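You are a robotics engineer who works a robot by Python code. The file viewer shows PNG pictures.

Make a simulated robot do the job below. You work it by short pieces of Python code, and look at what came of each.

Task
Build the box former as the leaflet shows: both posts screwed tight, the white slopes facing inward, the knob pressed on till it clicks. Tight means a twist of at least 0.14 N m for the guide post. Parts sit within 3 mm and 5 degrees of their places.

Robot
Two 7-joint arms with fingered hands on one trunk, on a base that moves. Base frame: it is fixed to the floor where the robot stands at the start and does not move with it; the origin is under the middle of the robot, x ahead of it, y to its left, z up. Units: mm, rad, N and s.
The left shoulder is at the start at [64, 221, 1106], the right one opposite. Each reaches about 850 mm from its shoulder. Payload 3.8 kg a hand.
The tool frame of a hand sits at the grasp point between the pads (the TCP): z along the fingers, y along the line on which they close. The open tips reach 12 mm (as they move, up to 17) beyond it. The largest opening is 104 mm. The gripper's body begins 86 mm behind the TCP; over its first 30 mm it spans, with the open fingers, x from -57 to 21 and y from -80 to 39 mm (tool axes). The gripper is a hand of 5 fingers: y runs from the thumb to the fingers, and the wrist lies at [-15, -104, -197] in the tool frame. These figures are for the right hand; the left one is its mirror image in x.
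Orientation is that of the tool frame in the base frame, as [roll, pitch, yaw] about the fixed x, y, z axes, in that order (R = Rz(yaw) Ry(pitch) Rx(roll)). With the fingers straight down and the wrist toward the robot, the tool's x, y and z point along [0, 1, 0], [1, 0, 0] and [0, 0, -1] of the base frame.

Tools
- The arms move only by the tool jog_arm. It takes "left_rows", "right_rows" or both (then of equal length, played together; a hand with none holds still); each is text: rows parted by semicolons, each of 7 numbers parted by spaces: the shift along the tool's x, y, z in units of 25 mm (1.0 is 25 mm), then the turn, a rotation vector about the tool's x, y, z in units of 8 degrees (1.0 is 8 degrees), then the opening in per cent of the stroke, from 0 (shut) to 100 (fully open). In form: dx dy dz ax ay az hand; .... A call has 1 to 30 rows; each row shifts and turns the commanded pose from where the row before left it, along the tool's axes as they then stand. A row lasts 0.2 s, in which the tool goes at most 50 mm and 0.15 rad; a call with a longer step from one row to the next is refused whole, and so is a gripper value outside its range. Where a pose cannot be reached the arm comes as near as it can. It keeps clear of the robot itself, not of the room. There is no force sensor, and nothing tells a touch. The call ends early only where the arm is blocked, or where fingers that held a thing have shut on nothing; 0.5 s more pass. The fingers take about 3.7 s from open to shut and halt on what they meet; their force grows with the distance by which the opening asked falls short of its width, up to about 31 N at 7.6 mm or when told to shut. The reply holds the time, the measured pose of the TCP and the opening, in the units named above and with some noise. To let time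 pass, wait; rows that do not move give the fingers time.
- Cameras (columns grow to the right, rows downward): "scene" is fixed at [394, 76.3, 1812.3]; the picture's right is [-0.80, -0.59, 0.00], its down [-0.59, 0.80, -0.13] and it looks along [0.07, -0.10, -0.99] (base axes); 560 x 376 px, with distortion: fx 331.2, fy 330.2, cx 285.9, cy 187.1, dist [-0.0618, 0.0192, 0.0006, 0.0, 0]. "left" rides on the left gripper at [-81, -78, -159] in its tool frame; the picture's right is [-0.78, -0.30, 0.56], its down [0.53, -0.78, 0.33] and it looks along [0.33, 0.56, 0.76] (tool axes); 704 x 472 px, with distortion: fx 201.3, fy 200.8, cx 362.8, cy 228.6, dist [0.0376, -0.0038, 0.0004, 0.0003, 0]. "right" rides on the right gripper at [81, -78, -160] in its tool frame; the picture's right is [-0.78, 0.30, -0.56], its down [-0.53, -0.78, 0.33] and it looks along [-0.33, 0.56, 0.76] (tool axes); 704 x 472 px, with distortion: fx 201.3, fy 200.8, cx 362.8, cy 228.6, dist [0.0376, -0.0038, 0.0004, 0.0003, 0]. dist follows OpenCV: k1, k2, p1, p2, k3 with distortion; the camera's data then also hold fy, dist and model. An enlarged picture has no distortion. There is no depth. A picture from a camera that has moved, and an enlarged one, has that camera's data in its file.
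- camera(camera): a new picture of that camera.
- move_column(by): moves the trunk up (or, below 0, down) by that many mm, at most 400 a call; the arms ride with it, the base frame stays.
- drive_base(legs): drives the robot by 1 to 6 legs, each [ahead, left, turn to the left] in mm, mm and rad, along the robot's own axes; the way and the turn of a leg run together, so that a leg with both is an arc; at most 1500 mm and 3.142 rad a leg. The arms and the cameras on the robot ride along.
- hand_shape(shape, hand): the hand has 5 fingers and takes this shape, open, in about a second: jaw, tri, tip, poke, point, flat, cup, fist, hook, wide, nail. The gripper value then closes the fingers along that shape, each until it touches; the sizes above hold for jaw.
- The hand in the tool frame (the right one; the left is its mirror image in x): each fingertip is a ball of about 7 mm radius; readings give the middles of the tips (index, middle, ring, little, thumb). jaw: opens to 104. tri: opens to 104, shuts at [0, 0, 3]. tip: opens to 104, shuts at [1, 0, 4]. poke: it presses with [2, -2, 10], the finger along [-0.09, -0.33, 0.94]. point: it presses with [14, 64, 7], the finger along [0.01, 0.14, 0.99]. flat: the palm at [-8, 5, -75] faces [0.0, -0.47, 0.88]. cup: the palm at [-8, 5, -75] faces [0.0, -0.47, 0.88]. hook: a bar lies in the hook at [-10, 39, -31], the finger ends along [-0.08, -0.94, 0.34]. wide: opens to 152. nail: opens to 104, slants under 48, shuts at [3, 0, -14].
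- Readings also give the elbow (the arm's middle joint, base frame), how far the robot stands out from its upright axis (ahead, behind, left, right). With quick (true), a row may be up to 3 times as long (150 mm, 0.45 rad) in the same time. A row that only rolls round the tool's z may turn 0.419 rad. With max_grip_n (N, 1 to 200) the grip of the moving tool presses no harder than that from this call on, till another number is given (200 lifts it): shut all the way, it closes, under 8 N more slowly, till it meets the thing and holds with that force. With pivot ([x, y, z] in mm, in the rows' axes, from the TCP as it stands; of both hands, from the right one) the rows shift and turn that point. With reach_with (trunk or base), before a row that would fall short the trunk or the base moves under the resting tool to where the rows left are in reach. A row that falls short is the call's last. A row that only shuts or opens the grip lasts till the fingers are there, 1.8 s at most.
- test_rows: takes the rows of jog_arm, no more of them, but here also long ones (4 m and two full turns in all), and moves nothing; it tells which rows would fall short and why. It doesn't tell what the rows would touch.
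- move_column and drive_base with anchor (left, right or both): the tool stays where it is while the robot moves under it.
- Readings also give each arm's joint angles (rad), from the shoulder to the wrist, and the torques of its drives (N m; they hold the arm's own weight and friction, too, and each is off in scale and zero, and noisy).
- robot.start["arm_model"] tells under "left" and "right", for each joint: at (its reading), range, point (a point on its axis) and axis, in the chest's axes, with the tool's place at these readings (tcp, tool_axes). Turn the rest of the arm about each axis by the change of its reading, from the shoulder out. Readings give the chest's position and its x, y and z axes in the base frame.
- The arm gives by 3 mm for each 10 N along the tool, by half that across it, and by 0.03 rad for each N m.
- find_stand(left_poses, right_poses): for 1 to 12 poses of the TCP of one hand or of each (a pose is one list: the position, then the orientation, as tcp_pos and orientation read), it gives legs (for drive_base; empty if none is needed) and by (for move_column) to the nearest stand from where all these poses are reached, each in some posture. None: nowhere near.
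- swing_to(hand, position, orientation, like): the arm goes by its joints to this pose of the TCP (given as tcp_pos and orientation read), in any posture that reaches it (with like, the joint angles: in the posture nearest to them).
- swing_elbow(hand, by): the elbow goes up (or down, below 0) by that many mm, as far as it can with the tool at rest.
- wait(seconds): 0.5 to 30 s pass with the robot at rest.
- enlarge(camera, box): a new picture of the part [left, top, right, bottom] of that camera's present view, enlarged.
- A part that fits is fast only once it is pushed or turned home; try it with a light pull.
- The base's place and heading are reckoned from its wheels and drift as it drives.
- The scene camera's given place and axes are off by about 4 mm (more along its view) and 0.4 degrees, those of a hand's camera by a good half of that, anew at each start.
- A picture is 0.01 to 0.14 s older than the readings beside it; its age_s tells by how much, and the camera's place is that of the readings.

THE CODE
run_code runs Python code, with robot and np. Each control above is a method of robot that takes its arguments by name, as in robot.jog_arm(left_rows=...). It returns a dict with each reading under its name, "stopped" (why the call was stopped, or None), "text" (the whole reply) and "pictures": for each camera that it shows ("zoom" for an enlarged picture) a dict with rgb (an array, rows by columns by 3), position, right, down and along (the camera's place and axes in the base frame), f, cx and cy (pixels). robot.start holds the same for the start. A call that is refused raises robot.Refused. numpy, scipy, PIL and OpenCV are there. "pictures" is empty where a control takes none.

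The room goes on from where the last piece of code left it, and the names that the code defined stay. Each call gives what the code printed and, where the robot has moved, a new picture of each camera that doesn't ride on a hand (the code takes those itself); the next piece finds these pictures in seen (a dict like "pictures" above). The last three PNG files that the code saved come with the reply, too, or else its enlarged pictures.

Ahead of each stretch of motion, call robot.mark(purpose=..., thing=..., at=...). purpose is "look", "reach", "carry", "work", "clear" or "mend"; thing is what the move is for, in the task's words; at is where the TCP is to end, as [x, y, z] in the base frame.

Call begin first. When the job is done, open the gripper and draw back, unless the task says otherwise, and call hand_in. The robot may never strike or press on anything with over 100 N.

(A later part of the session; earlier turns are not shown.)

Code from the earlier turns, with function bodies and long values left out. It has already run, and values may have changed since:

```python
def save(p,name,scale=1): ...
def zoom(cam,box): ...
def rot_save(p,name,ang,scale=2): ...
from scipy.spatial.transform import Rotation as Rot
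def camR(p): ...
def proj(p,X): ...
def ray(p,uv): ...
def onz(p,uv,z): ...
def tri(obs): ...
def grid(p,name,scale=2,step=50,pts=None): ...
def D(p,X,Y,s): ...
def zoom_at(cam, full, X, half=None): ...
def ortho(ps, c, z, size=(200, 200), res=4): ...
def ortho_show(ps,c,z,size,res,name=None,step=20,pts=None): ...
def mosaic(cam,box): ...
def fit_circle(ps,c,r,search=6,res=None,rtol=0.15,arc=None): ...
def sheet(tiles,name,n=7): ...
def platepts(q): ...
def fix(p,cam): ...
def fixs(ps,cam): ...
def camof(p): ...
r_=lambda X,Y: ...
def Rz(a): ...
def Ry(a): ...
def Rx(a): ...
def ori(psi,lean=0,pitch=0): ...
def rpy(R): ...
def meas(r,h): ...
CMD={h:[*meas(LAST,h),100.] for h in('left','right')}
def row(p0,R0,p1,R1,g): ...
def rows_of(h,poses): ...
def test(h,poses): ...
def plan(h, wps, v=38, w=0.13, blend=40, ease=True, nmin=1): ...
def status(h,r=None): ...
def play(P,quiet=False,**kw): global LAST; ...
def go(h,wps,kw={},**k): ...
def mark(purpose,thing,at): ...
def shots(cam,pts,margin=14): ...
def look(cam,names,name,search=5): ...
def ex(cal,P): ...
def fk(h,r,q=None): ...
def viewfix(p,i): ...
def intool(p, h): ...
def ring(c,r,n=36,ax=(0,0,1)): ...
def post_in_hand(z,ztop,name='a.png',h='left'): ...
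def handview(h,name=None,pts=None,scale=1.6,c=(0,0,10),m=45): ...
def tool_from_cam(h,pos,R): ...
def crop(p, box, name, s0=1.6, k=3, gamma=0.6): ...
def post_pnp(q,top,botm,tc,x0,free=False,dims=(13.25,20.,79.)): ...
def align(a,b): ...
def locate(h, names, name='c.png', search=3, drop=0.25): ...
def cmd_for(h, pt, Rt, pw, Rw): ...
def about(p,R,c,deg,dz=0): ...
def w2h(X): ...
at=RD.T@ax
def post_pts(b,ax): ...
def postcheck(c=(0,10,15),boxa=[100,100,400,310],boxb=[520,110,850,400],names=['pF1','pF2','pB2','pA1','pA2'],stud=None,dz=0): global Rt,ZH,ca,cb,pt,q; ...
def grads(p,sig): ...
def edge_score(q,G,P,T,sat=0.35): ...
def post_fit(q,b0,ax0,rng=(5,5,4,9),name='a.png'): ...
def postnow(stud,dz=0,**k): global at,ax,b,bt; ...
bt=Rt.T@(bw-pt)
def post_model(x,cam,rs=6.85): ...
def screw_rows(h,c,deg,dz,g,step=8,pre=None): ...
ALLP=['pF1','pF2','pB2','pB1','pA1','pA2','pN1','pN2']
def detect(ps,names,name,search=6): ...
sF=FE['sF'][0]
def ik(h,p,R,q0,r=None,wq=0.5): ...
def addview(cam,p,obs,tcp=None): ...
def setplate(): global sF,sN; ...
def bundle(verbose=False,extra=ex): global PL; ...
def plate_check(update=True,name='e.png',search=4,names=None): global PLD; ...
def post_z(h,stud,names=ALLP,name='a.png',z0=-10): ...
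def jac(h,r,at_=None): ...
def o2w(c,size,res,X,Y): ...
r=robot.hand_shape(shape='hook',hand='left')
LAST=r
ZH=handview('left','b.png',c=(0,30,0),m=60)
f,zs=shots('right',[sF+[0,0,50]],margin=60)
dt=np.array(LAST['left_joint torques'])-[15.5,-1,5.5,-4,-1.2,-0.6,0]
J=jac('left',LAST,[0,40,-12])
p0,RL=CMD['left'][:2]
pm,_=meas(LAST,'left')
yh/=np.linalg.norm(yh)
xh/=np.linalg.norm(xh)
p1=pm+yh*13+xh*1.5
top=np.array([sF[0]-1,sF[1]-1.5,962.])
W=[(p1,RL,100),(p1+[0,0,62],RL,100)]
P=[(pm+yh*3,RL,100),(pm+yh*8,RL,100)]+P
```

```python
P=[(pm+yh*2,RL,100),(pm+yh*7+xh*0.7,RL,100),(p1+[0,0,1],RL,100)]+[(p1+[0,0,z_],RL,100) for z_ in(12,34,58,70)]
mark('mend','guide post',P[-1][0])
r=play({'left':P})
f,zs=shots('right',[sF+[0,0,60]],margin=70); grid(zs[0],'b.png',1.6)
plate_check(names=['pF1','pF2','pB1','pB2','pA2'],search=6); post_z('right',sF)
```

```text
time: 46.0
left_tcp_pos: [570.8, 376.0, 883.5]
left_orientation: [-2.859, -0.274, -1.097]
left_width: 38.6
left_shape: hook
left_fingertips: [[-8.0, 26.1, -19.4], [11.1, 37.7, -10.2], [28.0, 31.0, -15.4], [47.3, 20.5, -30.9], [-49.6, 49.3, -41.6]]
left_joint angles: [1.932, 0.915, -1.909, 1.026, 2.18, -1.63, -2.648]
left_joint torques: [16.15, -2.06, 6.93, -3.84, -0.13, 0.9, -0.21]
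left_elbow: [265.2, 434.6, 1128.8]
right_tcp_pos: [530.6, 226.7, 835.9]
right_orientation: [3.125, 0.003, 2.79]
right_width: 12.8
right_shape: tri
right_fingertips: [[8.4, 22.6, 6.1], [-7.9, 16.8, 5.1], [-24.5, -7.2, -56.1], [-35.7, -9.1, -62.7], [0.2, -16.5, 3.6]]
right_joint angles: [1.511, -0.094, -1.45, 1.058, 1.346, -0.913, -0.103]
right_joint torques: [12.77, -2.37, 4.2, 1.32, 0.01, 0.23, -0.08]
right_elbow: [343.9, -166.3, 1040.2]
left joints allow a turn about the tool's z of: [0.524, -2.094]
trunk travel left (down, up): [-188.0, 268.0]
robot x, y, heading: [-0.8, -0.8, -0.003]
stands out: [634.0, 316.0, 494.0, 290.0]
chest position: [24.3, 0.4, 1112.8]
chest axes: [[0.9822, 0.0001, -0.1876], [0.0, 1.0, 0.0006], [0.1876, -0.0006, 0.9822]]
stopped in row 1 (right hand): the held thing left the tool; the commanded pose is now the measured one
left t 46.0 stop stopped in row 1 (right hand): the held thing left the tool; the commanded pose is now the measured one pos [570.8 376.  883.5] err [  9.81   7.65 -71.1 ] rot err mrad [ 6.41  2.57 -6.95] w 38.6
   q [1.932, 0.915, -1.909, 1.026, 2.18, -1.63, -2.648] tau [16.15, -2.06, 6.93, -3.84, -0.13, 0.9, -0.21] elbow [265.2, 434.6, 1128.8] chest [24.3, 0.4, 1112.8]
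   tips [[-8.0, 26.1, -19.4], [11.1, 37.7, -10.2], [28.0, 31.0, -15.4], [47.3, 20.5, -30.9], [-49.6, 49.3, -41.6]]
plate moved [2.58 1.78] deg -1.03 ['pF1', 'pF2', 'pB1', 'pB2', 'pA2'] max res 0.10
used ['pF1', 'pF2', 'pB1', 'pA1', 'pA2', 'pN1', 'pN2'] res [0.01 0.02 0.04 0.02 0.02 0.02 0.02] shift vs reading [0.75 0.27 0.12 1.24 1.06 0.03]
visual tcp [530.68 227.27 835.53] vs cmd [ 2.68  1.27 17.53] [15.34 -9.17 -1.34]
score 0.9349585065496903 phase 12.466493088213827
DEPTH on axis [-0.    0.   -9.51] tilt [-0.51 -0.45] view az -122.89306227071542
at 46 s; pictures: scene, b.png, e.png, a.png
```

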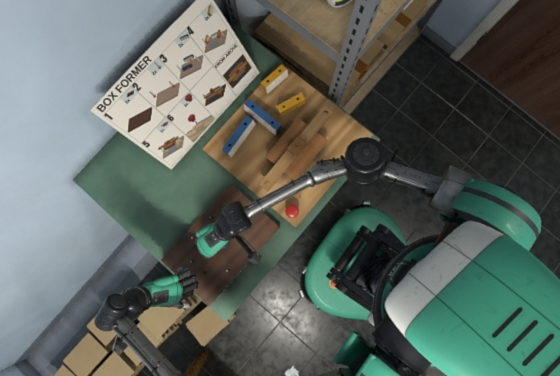

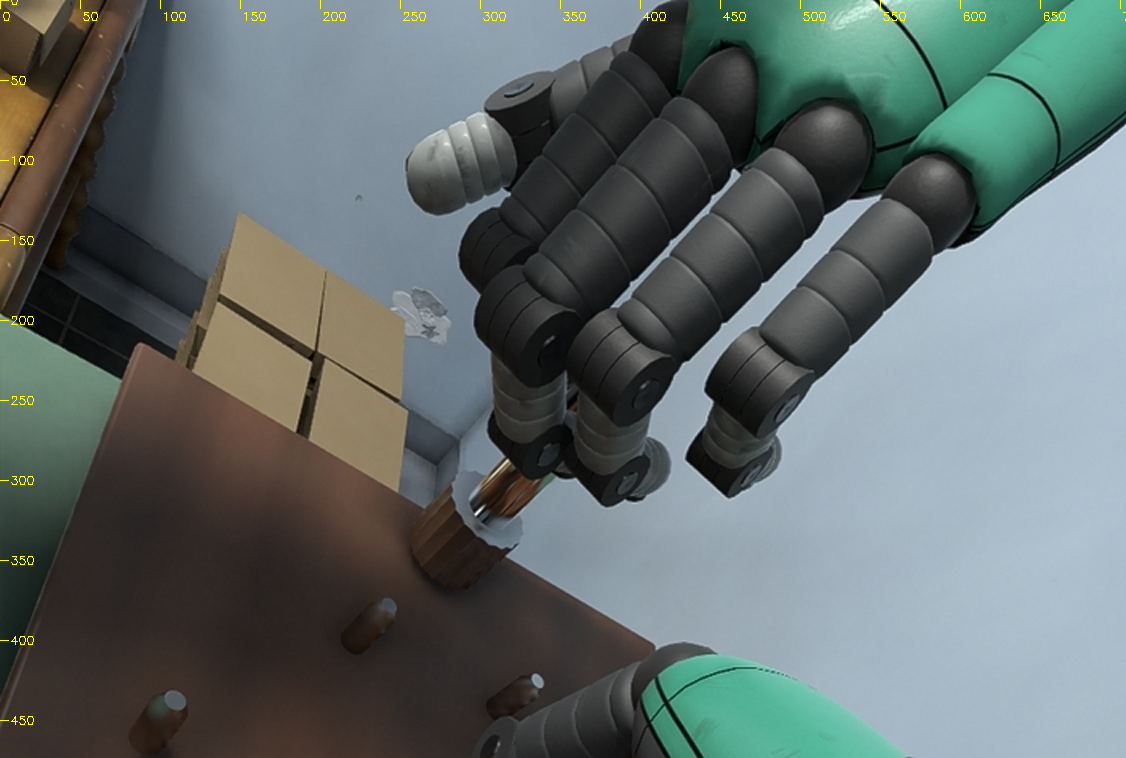

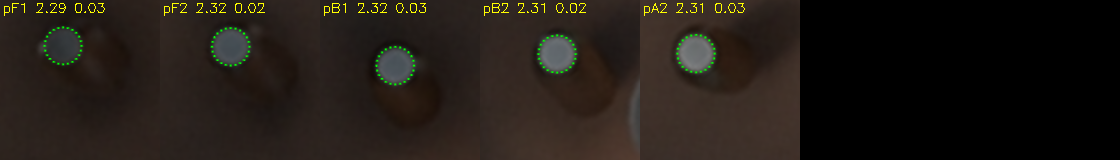

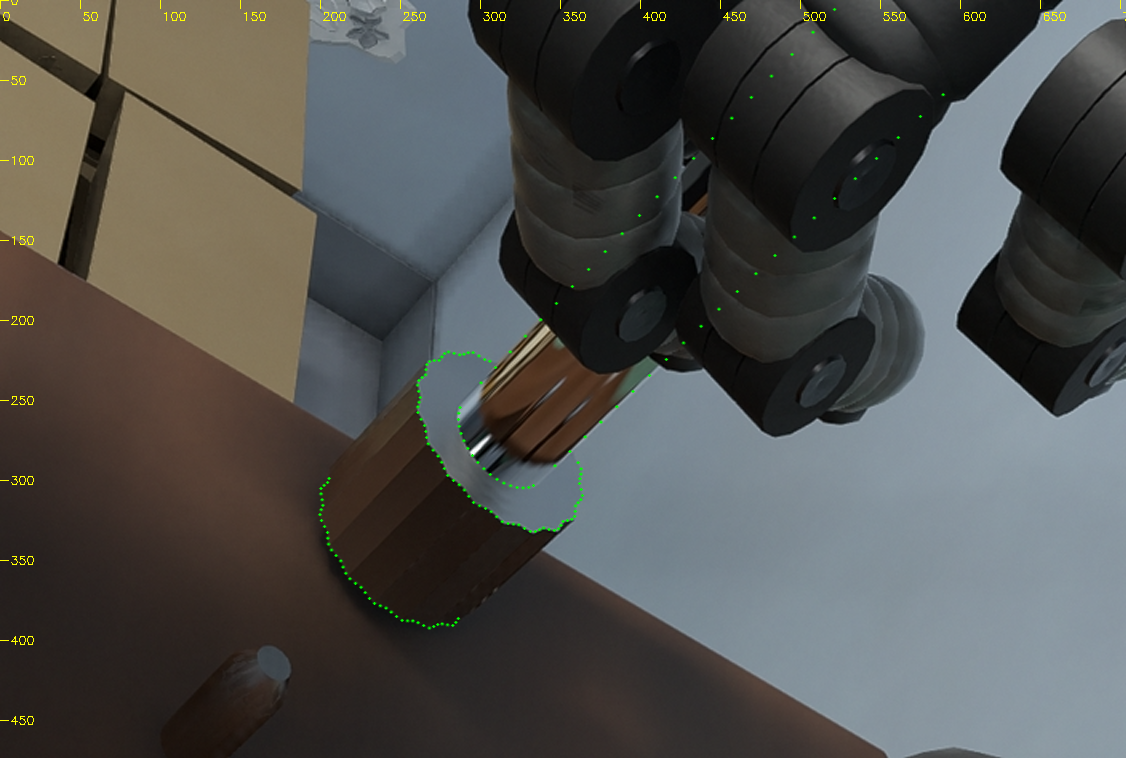

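```python
def resync(h): 
    p,R=meas(LAST,h); CMD[h][0]=p; CMD[h][1]=R
resync('left'); resync('right')
pm,RL=CMD['left'][:2]; r0=CMD['right'][0].copy()
PR=[(r0+[0,0,3],ori(70),22),(r0+[0,0,3],ori(70),32),(r0+[0,0,2],ori(70),32),(r0+[0,0,0],ori(70),32),(r0+[0,0,-5],ori(70),32),(r0+[0,0,-11],ori(70),32),(r0+[0,0,-16],ori(70),32)]
mark('mend','base plate',PR[-1][0])
r=play({'right':PR})
if not r['stopped']:
    P=[(pm+yh*a+xh*b_,RL,100) for a,b_ in((3,0),(7,-0.5),(11,-1.5),(16,-2.5),(21,-3),(24,-3))]
    mark('mend','guide post',P[-1][0])
    r=play({'left':P}); status('right')
plate_check(names=['pF1','pF2','pB1','pB2','pA2'],search=10)
f,zs=shots('right',[sF+[0,0,60]],margin=70); grid(zs[0],'b.png',1.6)
pt,Rt=meas(LAST,'left')
for t_ in np.array(LAST['left_fingertips'])[:3]: print((pt+[0.5,2.5,0]+Rt@t_-sF))
```

```text
right t 48.1 stop None pos [529.9 228.2 835.4] err [-0.7  1.5 15.5] rot err mrad [ 2.27  4.49 -2.53] w 35.9
   q [1.525, -0.124, -1.473, 1.004, 1.389, -0.913, -0.126] tau [-0.68, 0.9, -6.82, -1.12, -0.76, -2.66, -0.41] elbow [343.7, -156.8, 1044.7] chest [20.8, -1.6, 1114.4]
   tips [[8.0, 22.8, 3.9], [-9.2, 23.9, 3.6], [-24.5, -7.2, -56.1], [-35.7, -9.1, -62.7], [0.3, -25.8, 2.9]]
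left t 49.8 stop None pos [553.6 371.7 883. ] err [ 4.51  5.81 -0.5 ] rot err mrad [  3.95 -14.2    9.08] w 39.4
   q [1.944, 0.993, -1.902, 1.169, 2.154, -1.59, -2.583] tau [10.99, -4.92, 5.5, 5.67, 4.09, -4.43, 0.14] elbow [244.1, 452.3, 1127.7] chest [22.7, 0.0, 1114.1]
   tips [[-10.0, 30.6, -17.1], [11.1, 33.7, -9.9], [28.0, 31.0, -15.4], [47.3, 20.5, -30.9], [-49.6, 49.3, -41.6]]
right t 49.8 stop None pos [526.8 232.1 832.2] err [-3.8  5.4 12.3] rot err mrad [4.57 7.92 1.47] w 30.5
   q [1.522, -0.122, -1.473, 1.011, 1.393, -0.913, -0.126] tau [1.48, 3.02, -6.23, -3.95, -1.96, -1.86, -0.65] elbow [342.8, -155.2, 1045.8] chest [22.7, 0.0, 1114.1]
   tips [[8.1, 18.0, 2.8], [-9.2, 20.2, 2.0], [-25.3, -7.2, -58.3], [-35.8, -7.8, -64.9], [3.6, -17.0, 1.4]]
plate moved [-8.19 -4.34] deg 2.91 ['pB1', 'pB2', 'pA2'] max res 0.05
[-10.62  10.12  53.72]
[ -1.05 -10.18  52.  ]
[  6.54 -22.69  62.44]
at 50 s; pictures: scene, e.png, b.png
```

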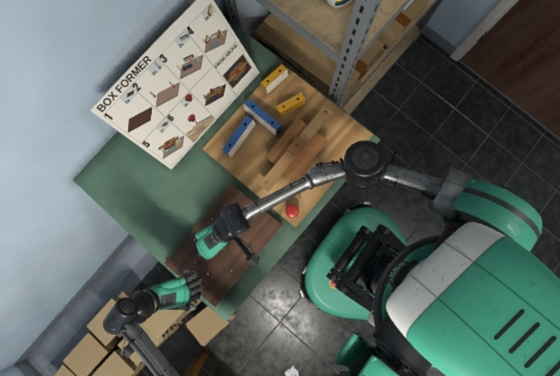

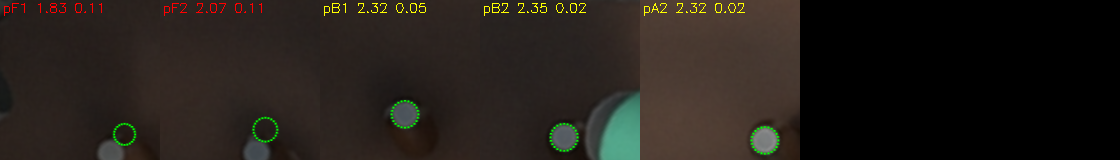

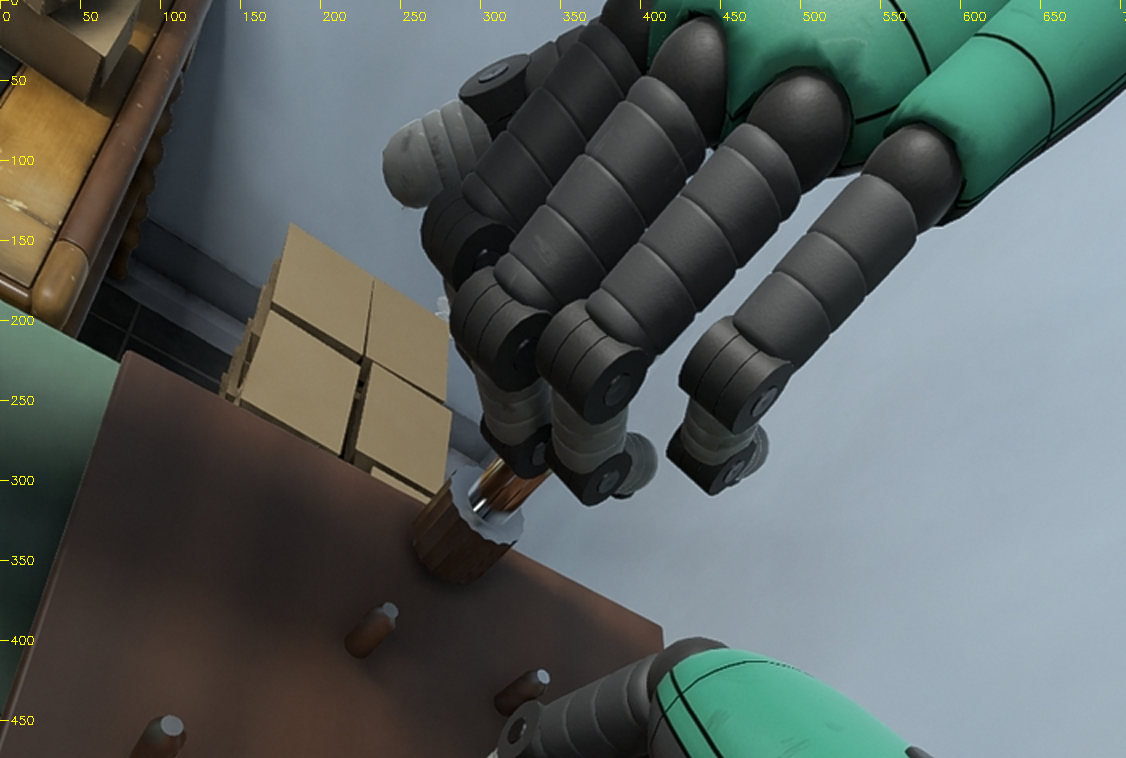

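```python
plate_check(names=['pF1','pF2','pB1','pB2','pA2'],search=4)
ZH=handview('left',c=(0,30,0),m=60)
pt,Rt=locate('left',['pF2','pB2'],'d.png'); q=intool(ZH,'left'); postnow(sF,-10,rng=(5,5,5,8),name='b.png'); print('top',bt+101.35*at)
for t_ in np.array(LAST['left_fingertips'])[:3]:
    d=t_-bt; s_=d@at; print('height',s_,'offset',d-s_*at,np.linalg.norm(d-s_*at))
post_z('right',sF)
dt=np.array(LAST['left_joint torques'])-[15.5,-1,5.5,-4,-1.2,-0.6,0]; J=jac('left',LAST,[0,35,-12]); w=np.linalg.lstsq(J.T[:,:3],-dt,rcond=None)[0]; print(w,J.T[:,:3]@w+dt)
dt=np.array(LAST['right_joint torques'])-[15.47,-2.35,7.01,3.38,0.04,0.79,0.04]; J=jac('right',LAST); w=np.linalg.lstsq(J.T[:,:3],-dt,rcond=None)[0]; print(w,J.T[:,:3]@w+dt)
f,zs=shots('scene',[sF+[0,0,60]],margin=40); grid(zs[0],'c.png',2)
print(LAST['text'])
```

```text
plate moved [-0.02  0.04] deg -0.06 ['pF1', 'pF2', 'pB1', 'pB2', 'pA2'] max res 0.17
used ['pF2', 'pB2'] res [0.03 0.03] shift vs reading [-0.62  1.21 -0.34  0.4   0.24  2.  ]
visual tcp [553.62 374.16 882.12] vs cmd [ 4.52  8.27 -1.38] [  4.06 -13.64   9.33]
score 0.9686156307887136 phase 11.06493461311821
in tool [-12.74  44.89  46.66] [ 0.26 -0.28 -0.92] bottom vs stud [  0.21  -1.1  -10.56] axis [-0.36  0.73]
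top [ 13.55  16.2  -46.92]
height 63.63061229036248 offset [-13.77   3.72  -5.01] 15.114084307193595
height 61.57963593420691 offset [7.87 6.24 0.3 ] 10.046268129503503
height 71.80701122773847 offset [22.11  6.44  4.24] 23.417681650260413
used ['pF1', 'pF2', 'pB1', 'pA1', 'pA2', 'pN1', 'pN2'] res [0.02 0.01 0.03 0.03 0.03 0.02 0.01] shift vs reading [ 0.42 -0.87  0.57  0.23  1.1   1.24]
visual tcp [527.69 231.13 832.78] vs cmd [-2.91  4.43 12.88] [ 4.19 10.73  1.81]
score 0.9249009351716172 phase 4.3438394615171525
DEPTH on axis [ 0.07 -0.04 -9.44] tilt [-1.17 -0.22] view az -120.67429619290522
[23.55 19.61 -2.4 ] [-0.35  1.07  0.71  0.74  0.33  0.81 -0.28]
[-9.62 -4.08 36.94] [ 0.58 -0.62 -0.55 -0.74  0.36 -0.52 -0.16]
time: 49.8
left_tcp_pos: [553.6, 371.7, 883.0]
left_orientation: [-2.844, -0.277, -1.092]
left_width: 39.4
left_shape: hook
left_fingertips: [[-10.0, 30.6, -17.1], [11.1, 33.7, -9.9], [28.0, 31.0, -15.4], [47.3, 20.5, -30.9], [-49.6, 49.3, -41.6]]
left_joint angles: [1.944, 0.993, -1.902, 1.169, 2.154, -1.59, -2.583]
left_joint torques: [10.99, -4.92, 5.5, 5.67, 4.09, -4.43, 0.14]
left_elbow: [244.1, 452.3, 1127.7]
right_tcp_pos: [526.8, 232.1, 832.2]
right_orientation: [3.14, -0.009, 2.794]
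right_width: 30.5
right_shape: tri
right_fingertips: [[8.1, 18.0, 2.8], [-9.2, 20.2, 2.0], [-25.3, -7.2, -58.3], [-35.8, -7.8, -64.9], [3.6, -17.0, 1.4]]
right_joint angles: [1.522, -0.122, -1.473, 1.011, 1.393, -0.913, -0.126]
right_joint torques: [1.48, 3.02, -6.23, -3.95, -1.96, -1.86, -0.65]
right_elbow: [342.8, -155.2, 1045.8]
left joints allow a turn about the tool's z of: [0.698, -1.92]
trunk travel left (down, up): [-188.0, 268.0]
robot x, y, heading: [-0.9, -0.7, -0.003]
stands out: [616.0, 316.0, 511.0, 290.0]
chest position: [22.7, 0.0, 1114.1]
chest axes: [[0.9827, 0.0002, -0.185], [-0.0002, 1.0, 0.0], [0.185, 0.0001, 0.9827]]
at 50 s; pictures: b.png, a.png, c.png
```

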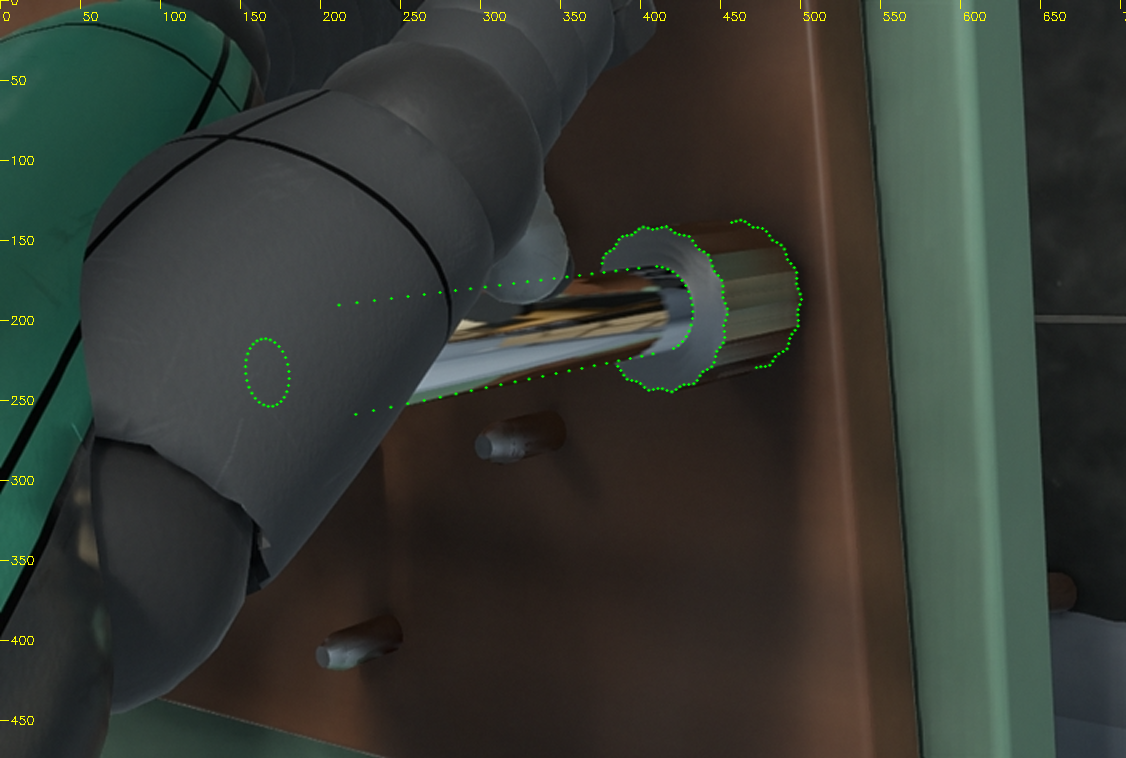

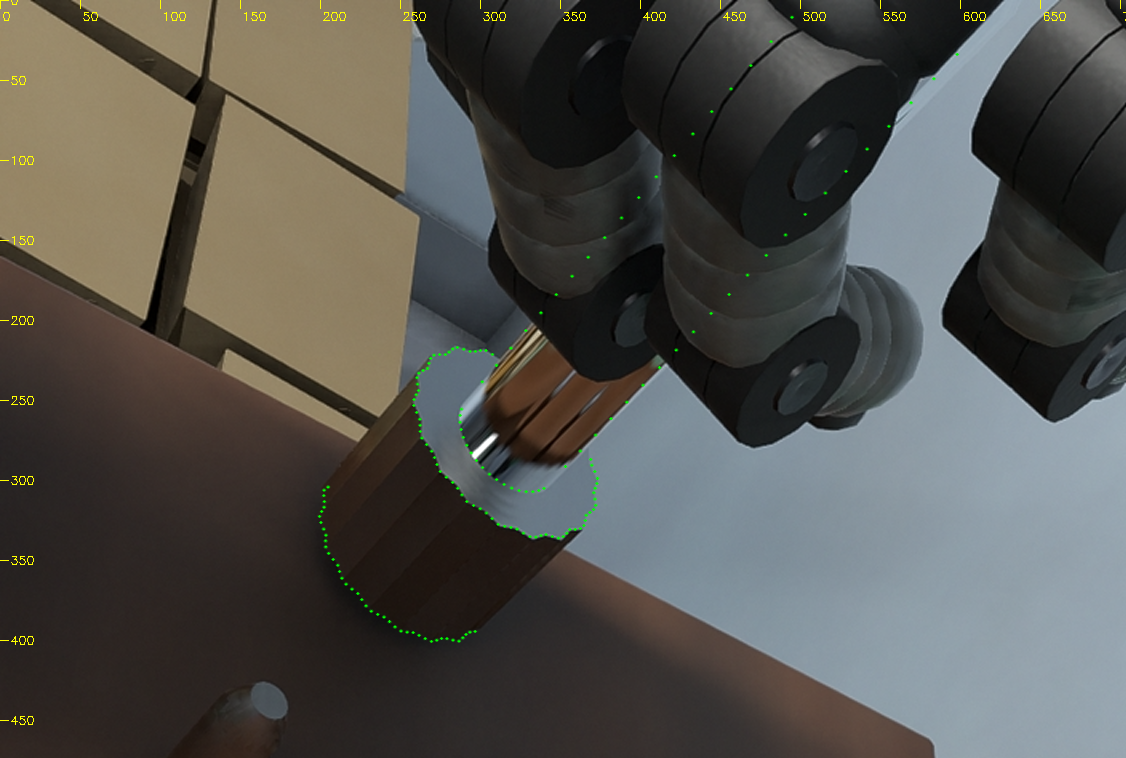

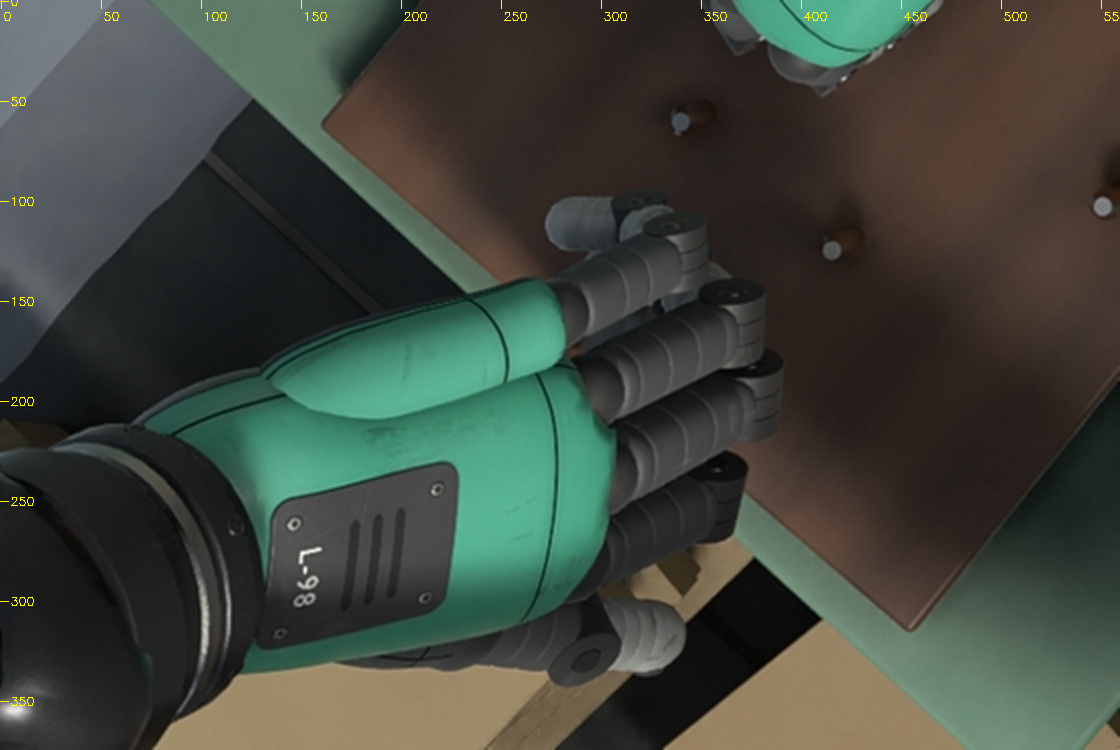

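```python
p0,RL=CMD['left'][:2]
P=[(p0+[0,0,-z_]+xh*b_,RL,100) for z_,b_ in((3,0.5),(6,1),(9,1.5),(12,2))]
mark('mend','guide post',P[-1][0])
r=play({'left':P}); status('right')
plate_check(names=['pF1','pF2','pB1','pB2','pA2'],search=6)
ZH=handview('left',c=(0,30,0),m=60)
pt,Rt=locate('left',['pF1','pF2','pB2'],'d.png'); q=intool(ZH,'left'); postnow(sF,-10,rng=(5,5,5,8),name='b.png'); print('top',bt+101.35*at)
for t_ in np.array(LAST['left_fingertips'])[:3]:
    d=t_-bt; s_=d@at; print('height',s_,'offset',d-s_*at,np.linalg.norm(d-s_*at))
```

```text
left t 51.1 stop None pos [552.3 371.2 880. ] err [2.28 7.08 8.5 ] rot err mrad [-10.66  -5.51   6.  ] w 38.6
   q [1.925, 0.983, -1.892, 1.143, 2.164, -1.599, -2.601] tau [3.65, -6.07, 1.5, 6.85, 2.94, -2.88, 0.05] elbow [247.1, 448.4, 1130.2] chest [21.2, 0.3, 1115.3]
   tips [[-8.7, 30.4, -19.8], [10.5, 34.7, -11.7], [28.0, 31.0, -15.4], [47.3, 20.5, -30.9], [-49.6, 49.3, -41.6]]
right t 51.1 stop None pos [526.4 231.9 831.8] err [-4.2  5.2 11.9] rot err mrad [7.73 7.83 0.45] w 32.5
   q [1.52, -0.122, -1.473, 1.009, 1.391, -0.908, -0.126] tau [2.13, 2.96, -5.7, -3.04, -1.78, -2.1, -0.53] elbow [342.2, -154.9, 1040.0] chest [21.2, 0.3, 1115.3]
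   tips [[7.5, 18.2, 1.8], [-9.2, 20.2, 2.0], [-24.6, -7.0, -57.0], [-36.6, -8.3, -63.3], [4.3, -17.9, 0.9]]
plate moved [-0.81 -0.53] deg 0.19 ['pF1', 'pF2', 'pB2', 'pA2'] max res 0.21
used ['pF2', 'pB2'] res [0.02 0.02] shift vs reading [ 0.68  1.03 -0.96  0.28  0.03 -0.85]
visual tcp [553.28 373.73 879.67] vs cmd [3.26 9.61 8.17] [-7.68 -4.49  5.1 ]
score 0.9398488145526955 phase 12.724128398643433
in tool [-12.78  44.33  44.47] [ 0.26 -0.27 -0.93] bottom vs stud [  0.16  -1.05 -10.43] axis [-0.47  1.09]
top [ 13.49  16.85 -49.48]
height 64.41201668668462 offset [-12.62   3.54  -4.56] 13.874289712738964
height 60.71366835602595 offset [7.54 6.84 0.11] 10.180414455951478
height 69.68232100355134 offset [22.72  5.57  4.72] 23.862843079526368
at 51 s; pictures: scene, e.png, d.png, b.png
```

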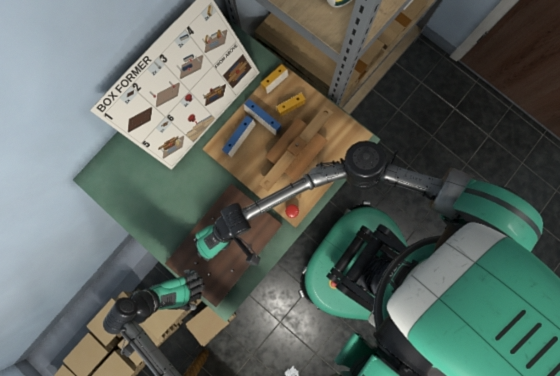

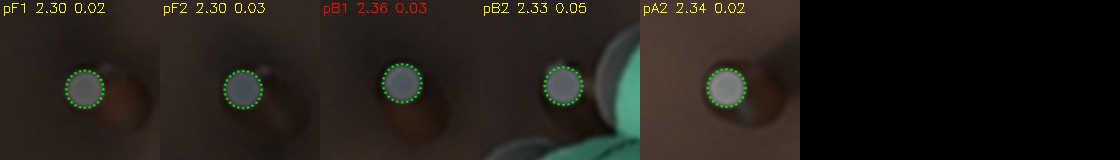

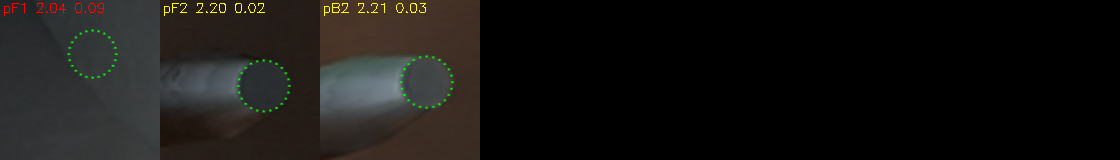

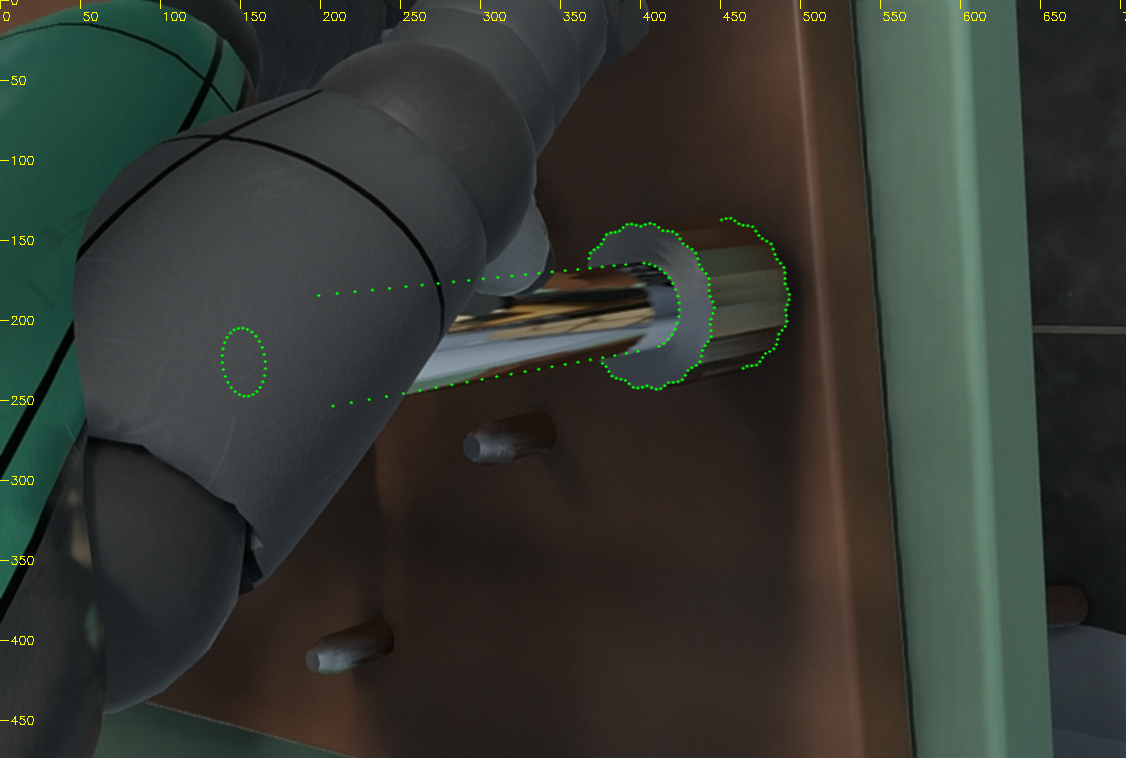

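```python
p0,RL=CMD['left'][:2]; pm,_=meas(LAST,'left'); e=pm-yh*6+[0,0,3]
P=[(p0+(e-p0)*u,RL,100) for u in(.3,.7,1)]
mark('mend','guide post',e)
r=play({'left':P})
r=robot.hand_shape(shape='cup',hand='left'); LAST=r; print(r['stopped']); status('left'); status('right')
plate_check(names=['pF1','pF2','pB1','pB2','pA2'],search=14)
f,zs=shots('right',[sF+[0,0,60]],margin=80); grid(zs[0],'b.png',1.6)
ZH=handview('left','a.png',c=(0,30,0),m=60)
```

```text
left t 52.2 stop None pos [556.9 374.7 884.7] err [-0.48  0.31  1.7 ] rot err mrad [-2.69 -7.88  4.64] w 39.8
   q [1.927, 0.967, -1.883, 1.103, 2.159, -1.62, -2.616] tau [12.3, -1.88, 4.87, -0.05, 0.25, -1.07, 0.03] elbow [252.3, 447.7, 1128.9] chest [20.5, -2.0, 1112.6]
   tips [[-8.4, 38.0, -17.2], [12.0, 40.9, -8.6], [28.0, 31.0, -15.4], [47.3, 20.5, -30.9], [-49.6, 49.3, -41.6]]
None
left t 53.1 stop None pos [557.2 375.3 883.1] err [-0.18  0.91  0.1 ] rot err mrad [ 1.75 -5.59  4.63] w 52.8
   q [1.927, 0.969, -1.887, 1.108, 2.155, -1.618, -2.613] tau [14.81, -2.81, 6.29, -1.37, 0.56, -0.32, -0.12] elbow [253.0, 446.8, 1130.6] chest [20.5, -1.9, 1112.7]
   tips [[-19.0, 96.1, -25.5], [8.9, 108.6, -22.5], [38.0, 97.6, -25.1], [63.1, 72.8, -34.8], [-55.5, 40.8, -35.7]]
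right t 53.1 stop None pos [527.4 231.1 831.9] err [-3.2  4.4 12. ] rot err mrad [8.67 7.49 0.45] w 32.4
   q [1.52, -0.12, -1.475, 1.012, 1.389, -0.906, -0.124] tau [2.51, 3.23, -5.01, -3.15, -1.75, -1.96, -0.54] elbow [340.0, -156.5, 1042.4] chest [20.5, -1.9, 1112.7]
   tips [[7.4, 19.3, 2.4], [-8.9, 21.3, 1.5], [-24.6, -7.0, -57.0], [-36.6, -8.3, -63.3], [4.7, -16.7, 1.0]]
plate moved [0.24 0.12] deg 0.03 ['pF1', 'pF2', 'pB1', 'pB2', 'pA2'] max res 0.18
at 53 s; pictures: scene, e.png, b.png, a.png
```

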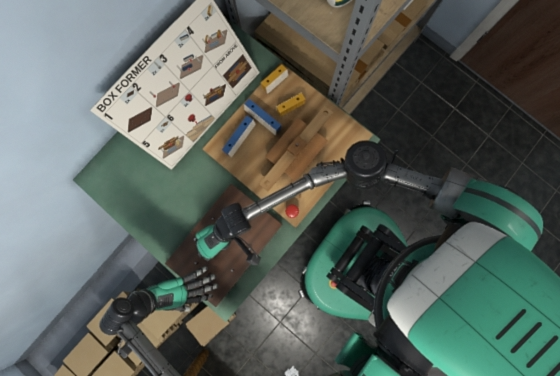

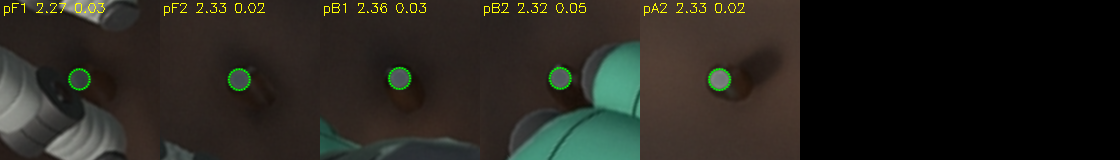

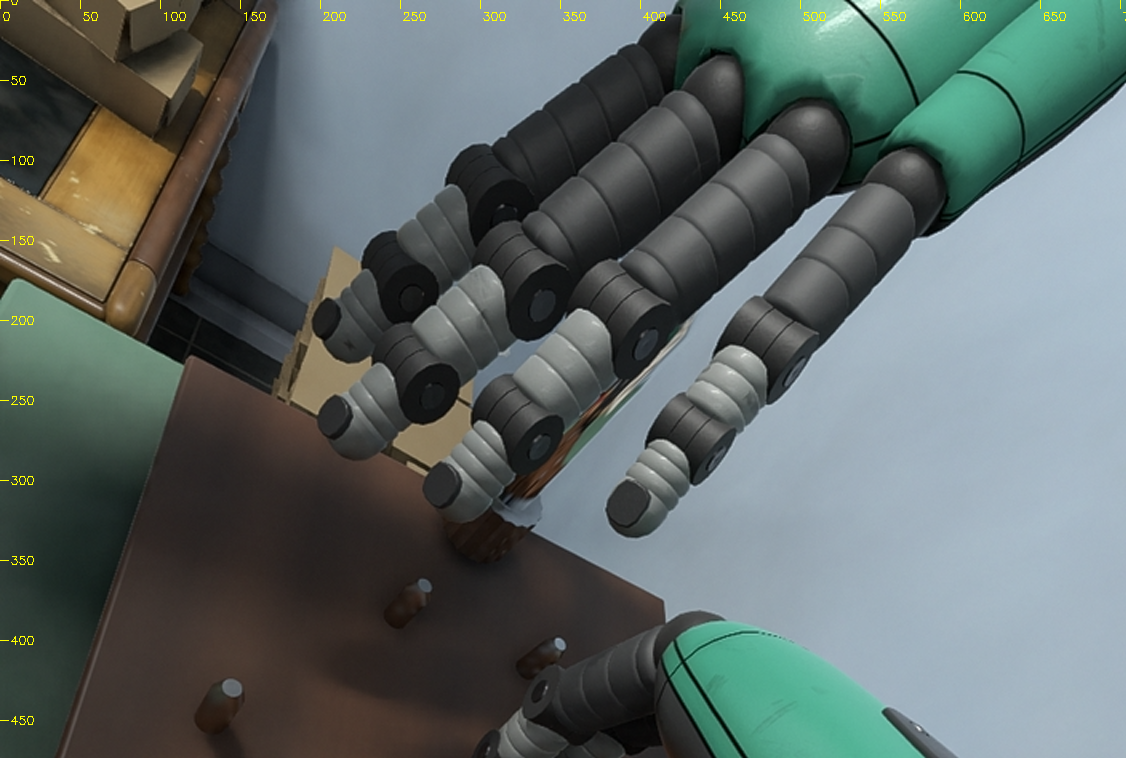

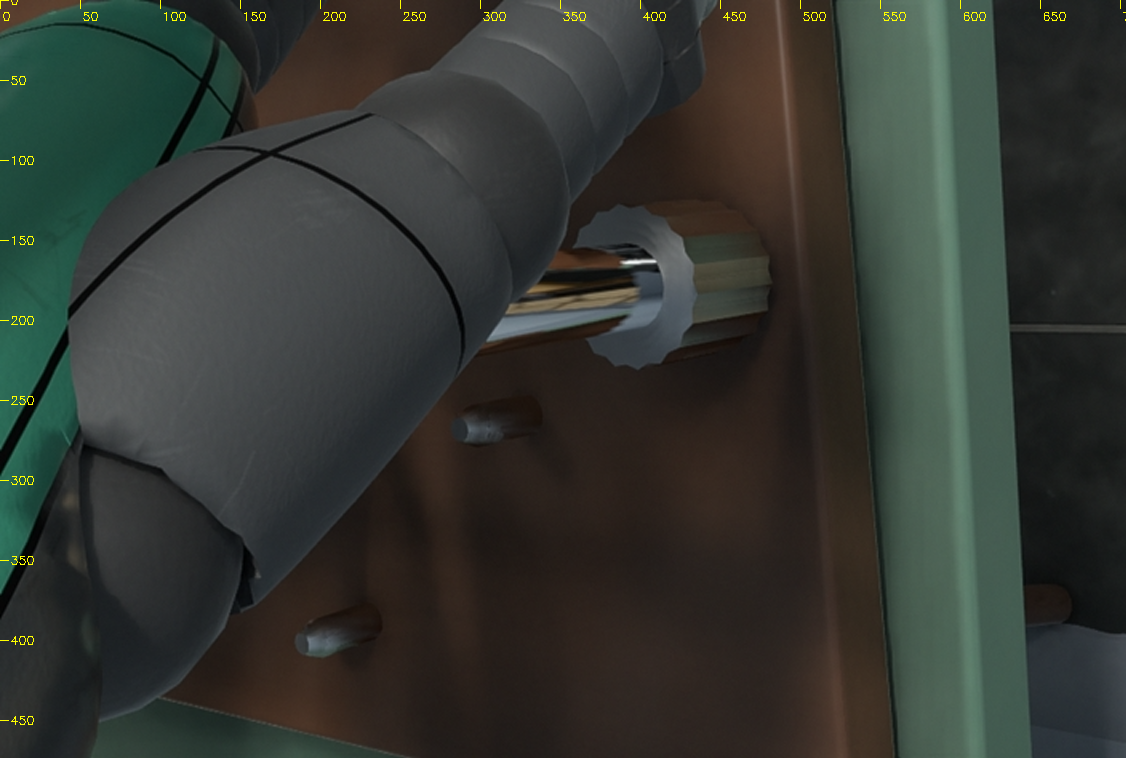

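```python
p0,RL=CMD['left'][:2]; pr,_=meas(LAST,'right'); r0=CMD['right'][0]; r1=np.array([pr[0],pr[1],827.5])
mark('mend','guide post',p0+[0,0,76])
r=play({'left':plan('left',[(p0+[-8,-4,76],RL,100)],v=30),'right':[(r0+(r1-r0)*u,ori(70),37) for u in(.3,.7,1)]})
if r['stopped']: resync('left'); resync('right')
else:
    r=robot.hand_shape(shape='tip',hand='left'); LAST=r; status('left')
    plate_check(names=['pF1','pF2','pB1','pB2','pA2'],search=5)
    top=np.array([sF[0]-1,sF[1]-2,950.])
    print(test('left',[(top,ori(-120)),(top,ori(0)),(top,ori(115)),(top-[0,0,42],ori(115))]+[(top-[0,0,42],ori(a)) for a in range(95,-170,-20)]).split('\n')[0])
    post_z('right',sF)
    f,zs=shots('right',[sF+[0,0,100]],margin=80); grid(zs[0],'b.png',1.6)
```

```text
left t 55.5 stop None pos [552.8 371.5 955.7] err [ 3.42  1.11 -3.3 ] rot err mrad [ 1.31 -4.74  4.36] w 58.7
   q [2.061, 0.977, -1.861, 1.133, 2.166, -1.749, -2.534] tau [14.28, -2.96, 6.31, -1.23, 0.48, -0.04, -0.03] elbow [244.4, 446.9, 1150.8] chest [23.8, -1.3, 1114.1]
   tips [[-18.7, 99.1, -29.0], [8.6, 110.8, -23.6], [38.4, 100.6, -28.0], [63.7, 77.1, -39.8], [-54.5, 39.9, -35.2]]
right t 55.5 stop None pos [528.1 233.9 833.4] err [0.7 2.8 5.9] rot err mrad [17.99  0.87 -3.58] w 35.1
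   q [1.52, -0.122, -1.471, 1.019, 1.379, -0.895, -0.112] tau [7.6, 0.83, -1.33, -0.74, -0.64, -2.37, -0.39] elbow [341.9, -156.9, 1041.6] chest [23.8, -1.3, 1114.1]
   tips [[9.5, 27.6, 4.3], [-9.0, 24.5, 4.3], [-24.6, -7.0, -57.0], [-35.5, -8.1, -62.7], [1.3, -20.6, 2.4]]
left t 56.4 stop None pos [551.4 372.7 956.6] err [ 2.02  2.31 -2.4 ] rot err mrad [ 1.31 -4.74  4.36] w 98.4
   q [2.061, 0.979, -1.861, 1.134, 2.166, -1.749, -2.532] tau [14.45, -3.26, 6.58, -1.17, 0.49, 0.02, -0.16] elbow [244.4, 448.6, 1152.0] chest [23.1, -0.1, 1112.8]
   tips [[-0.7, 59.7, 2.5], [8.7, -4.2, -44.1], [24.6, -7.1, -48.9], [35.6, -8.1, -54.8], [-4.7, -56.6, 3.5]]
plate moved [-0.1   0.06] deg -0.02 ['pF1', 'pF2', 'pA2'] max res 0.01
every row is in reach
used ['pF1', 'pF2', 'pB1', 'pA1', 'pA2', 'pN1', 'pN2'] res [0.04 0.07 0.02 0.01 0.02 0.01 0.03] shift vs reading [-0.06 -0.14 -0.53  0.25  0.75 -0.53]
visual tcp [528.33 235.64 834.2 ] vs cmd [0.93 4.54 6.7 ] [ 5.96  2.02 -3.8 ]
score 1.0967104762121196 phase 1.4395013450364647
DEPTH on axis [ 0.05 -0.03 -9.48] tilt [-0.56 -0.37] view az -121.39645671481125
at 56 s; pictures: scene, e.png, a.png, b.png
```

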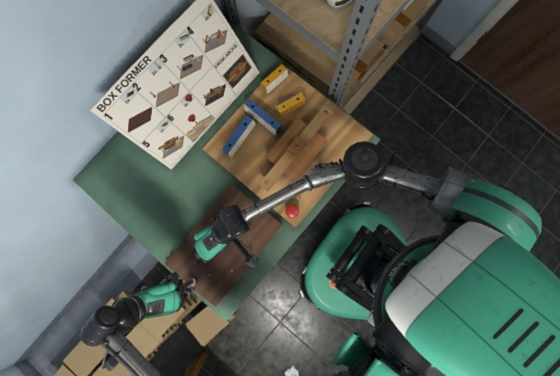

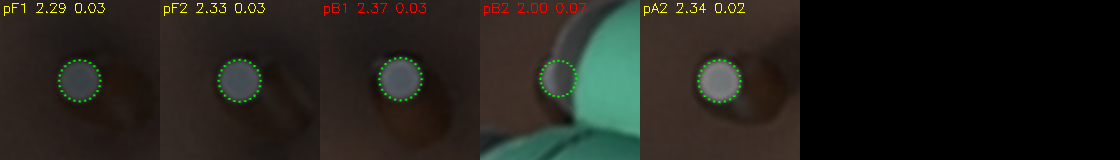

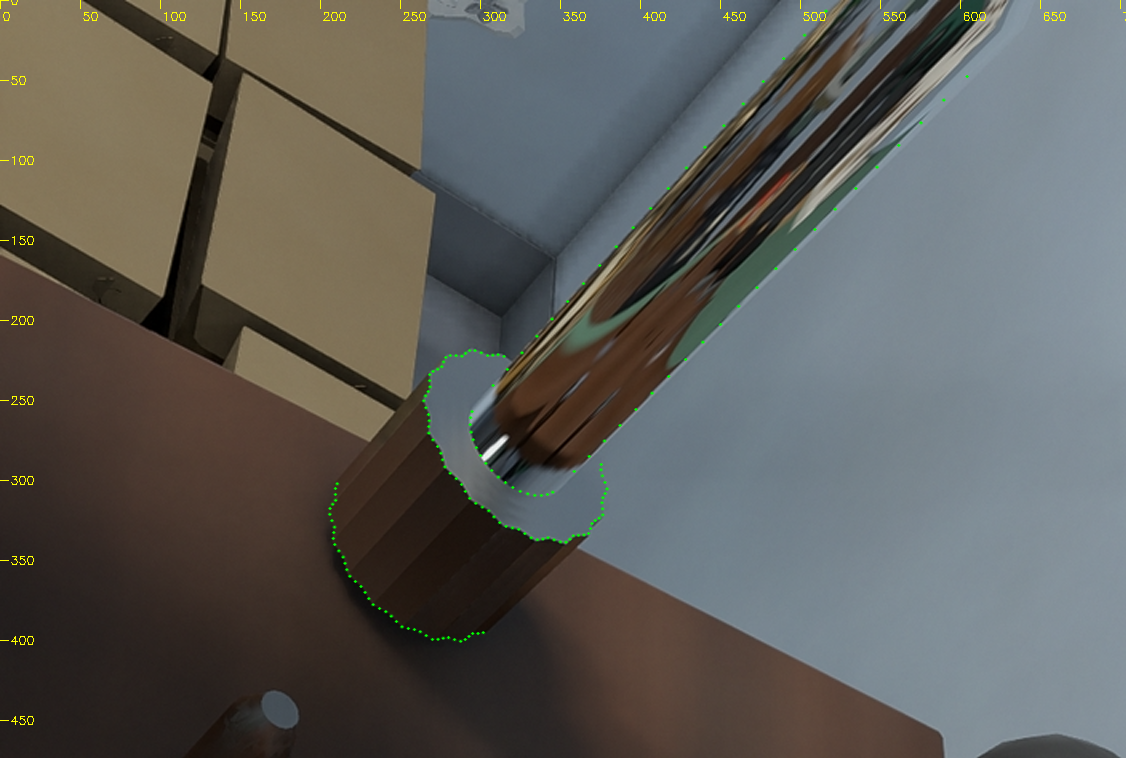

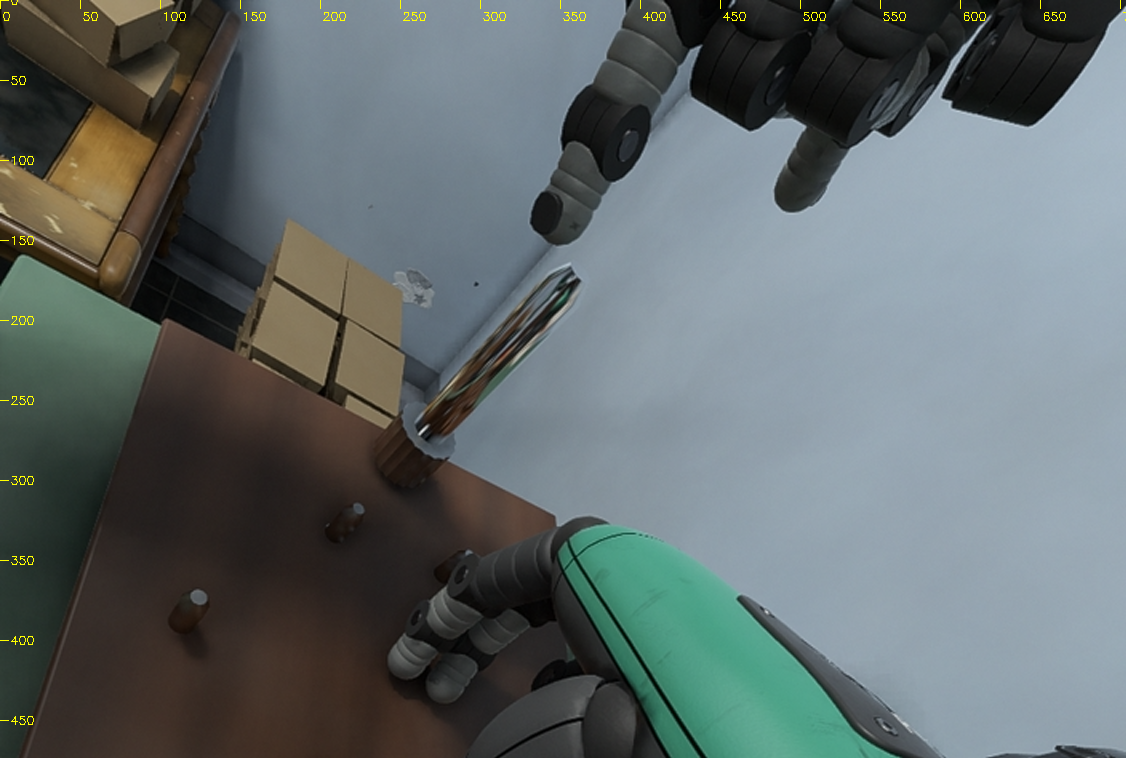

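```python
def rebase(h,gain=1.0):
    p,R=meas(LAST,h); CMD[h][0]=CMD[h][0]+gain*(p-CMD[h][0]); CMD[h][1]=Rot.from_rotvec(gain*Rot.from_matrix(R@CMD[h][1].T).as_rotvec()).as_matrix()@CMD[h][1]
def roll_rows(p,R,deg,g0,g1,step=20):
    n=int(np.ceil(abs(deg)/step))+1; wt=np.ones(n); wt[0]=wt[-1]=0.5; u=np.cumsum(wt)/wt.sum()
    return [(p,R@Rz(-deg*t),g0+(g1-g0)*t) for t in u]
rebase('left',0.8)
top=np.array([sF[0]-1,sF[1]-2,946.])+ori(115)@[1,0,0]
P=plan('left',[(top,ori(-125),70)],v=20,w=0.145); P+=roll_rows(top,ori(-125),240,60,28)
mark('reach','guide post',top-[0,0,38])
r=play({'left':P}); status('right')
pt,Rt=locate('left',ALLP,'d.png'); print('post top in tool',Rt.T@(sF+[0,0,92]-pt))
f=robot.camera(camera='right')['pictures']['right']; grid(f,'b.png',1.6)
```

```text
left t 61.5 stop None pos [525.6 354.5 946. ] err [-0.42 -1.38  0.  ] rot err mrad [ 1.57  5.14 -2.75] w 28.6
   q [2.175, 0.792, -2.073, 1.478, 1.536, -1.965, 2.548] tau [14.74, -2.49, 6.17, -2.8, -0.67, -0.66, -0.21] elbow [271.7, 411.5, 1185.2] chest [23.0, -0.6, 1115.7]
   tips [[-0.1, 22.7, 4.7], [9.6, -4.0, -47.8], [25.1, -7.1, -55.3], [36.0, -8.3, -62.2], [-0.3, -21.2, 2.7]]
right t 61.5 stop None pos [529.4 234.3 833.5] err [2.  3.2 6. ] rot err mrad [ 1.24  1.67 -4.53] w 39.3
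   q [1.529, -0.134, -1.484, 1.002, 1.391, -0.904, -0.115] tau [6.1, 0.34, -1.84, 0.18, -0.32, -2.06, -0.16] elbow [343.4, -152.0, 1043.9] chest [23.0, -0.6, 1115.7]
   tips [[9.2, 26.2, 4.2], [-8.2, 26.9, 4.2], [-25.3, -6.8, -54.7], [-36.7, -8.4, -62.0], [0.3, -27.9, 3.2]]
used ['pF1', 'pF2', 'pB2', 'pA2'] res [0.01 0.02 0.01 0.03] shift vs reading [ 0.98  0.48 -0.49  0.42 -0.56  0.97]
visual tcp [528.25 356.41 945.19] vs cmd [ 2.24  0.52 -0.81] [ 3.15  4.93 -3.57]
post top in tool [-0.56  1.77 19.56]
at 62 s; pictures: scene, d.png, b.png
```

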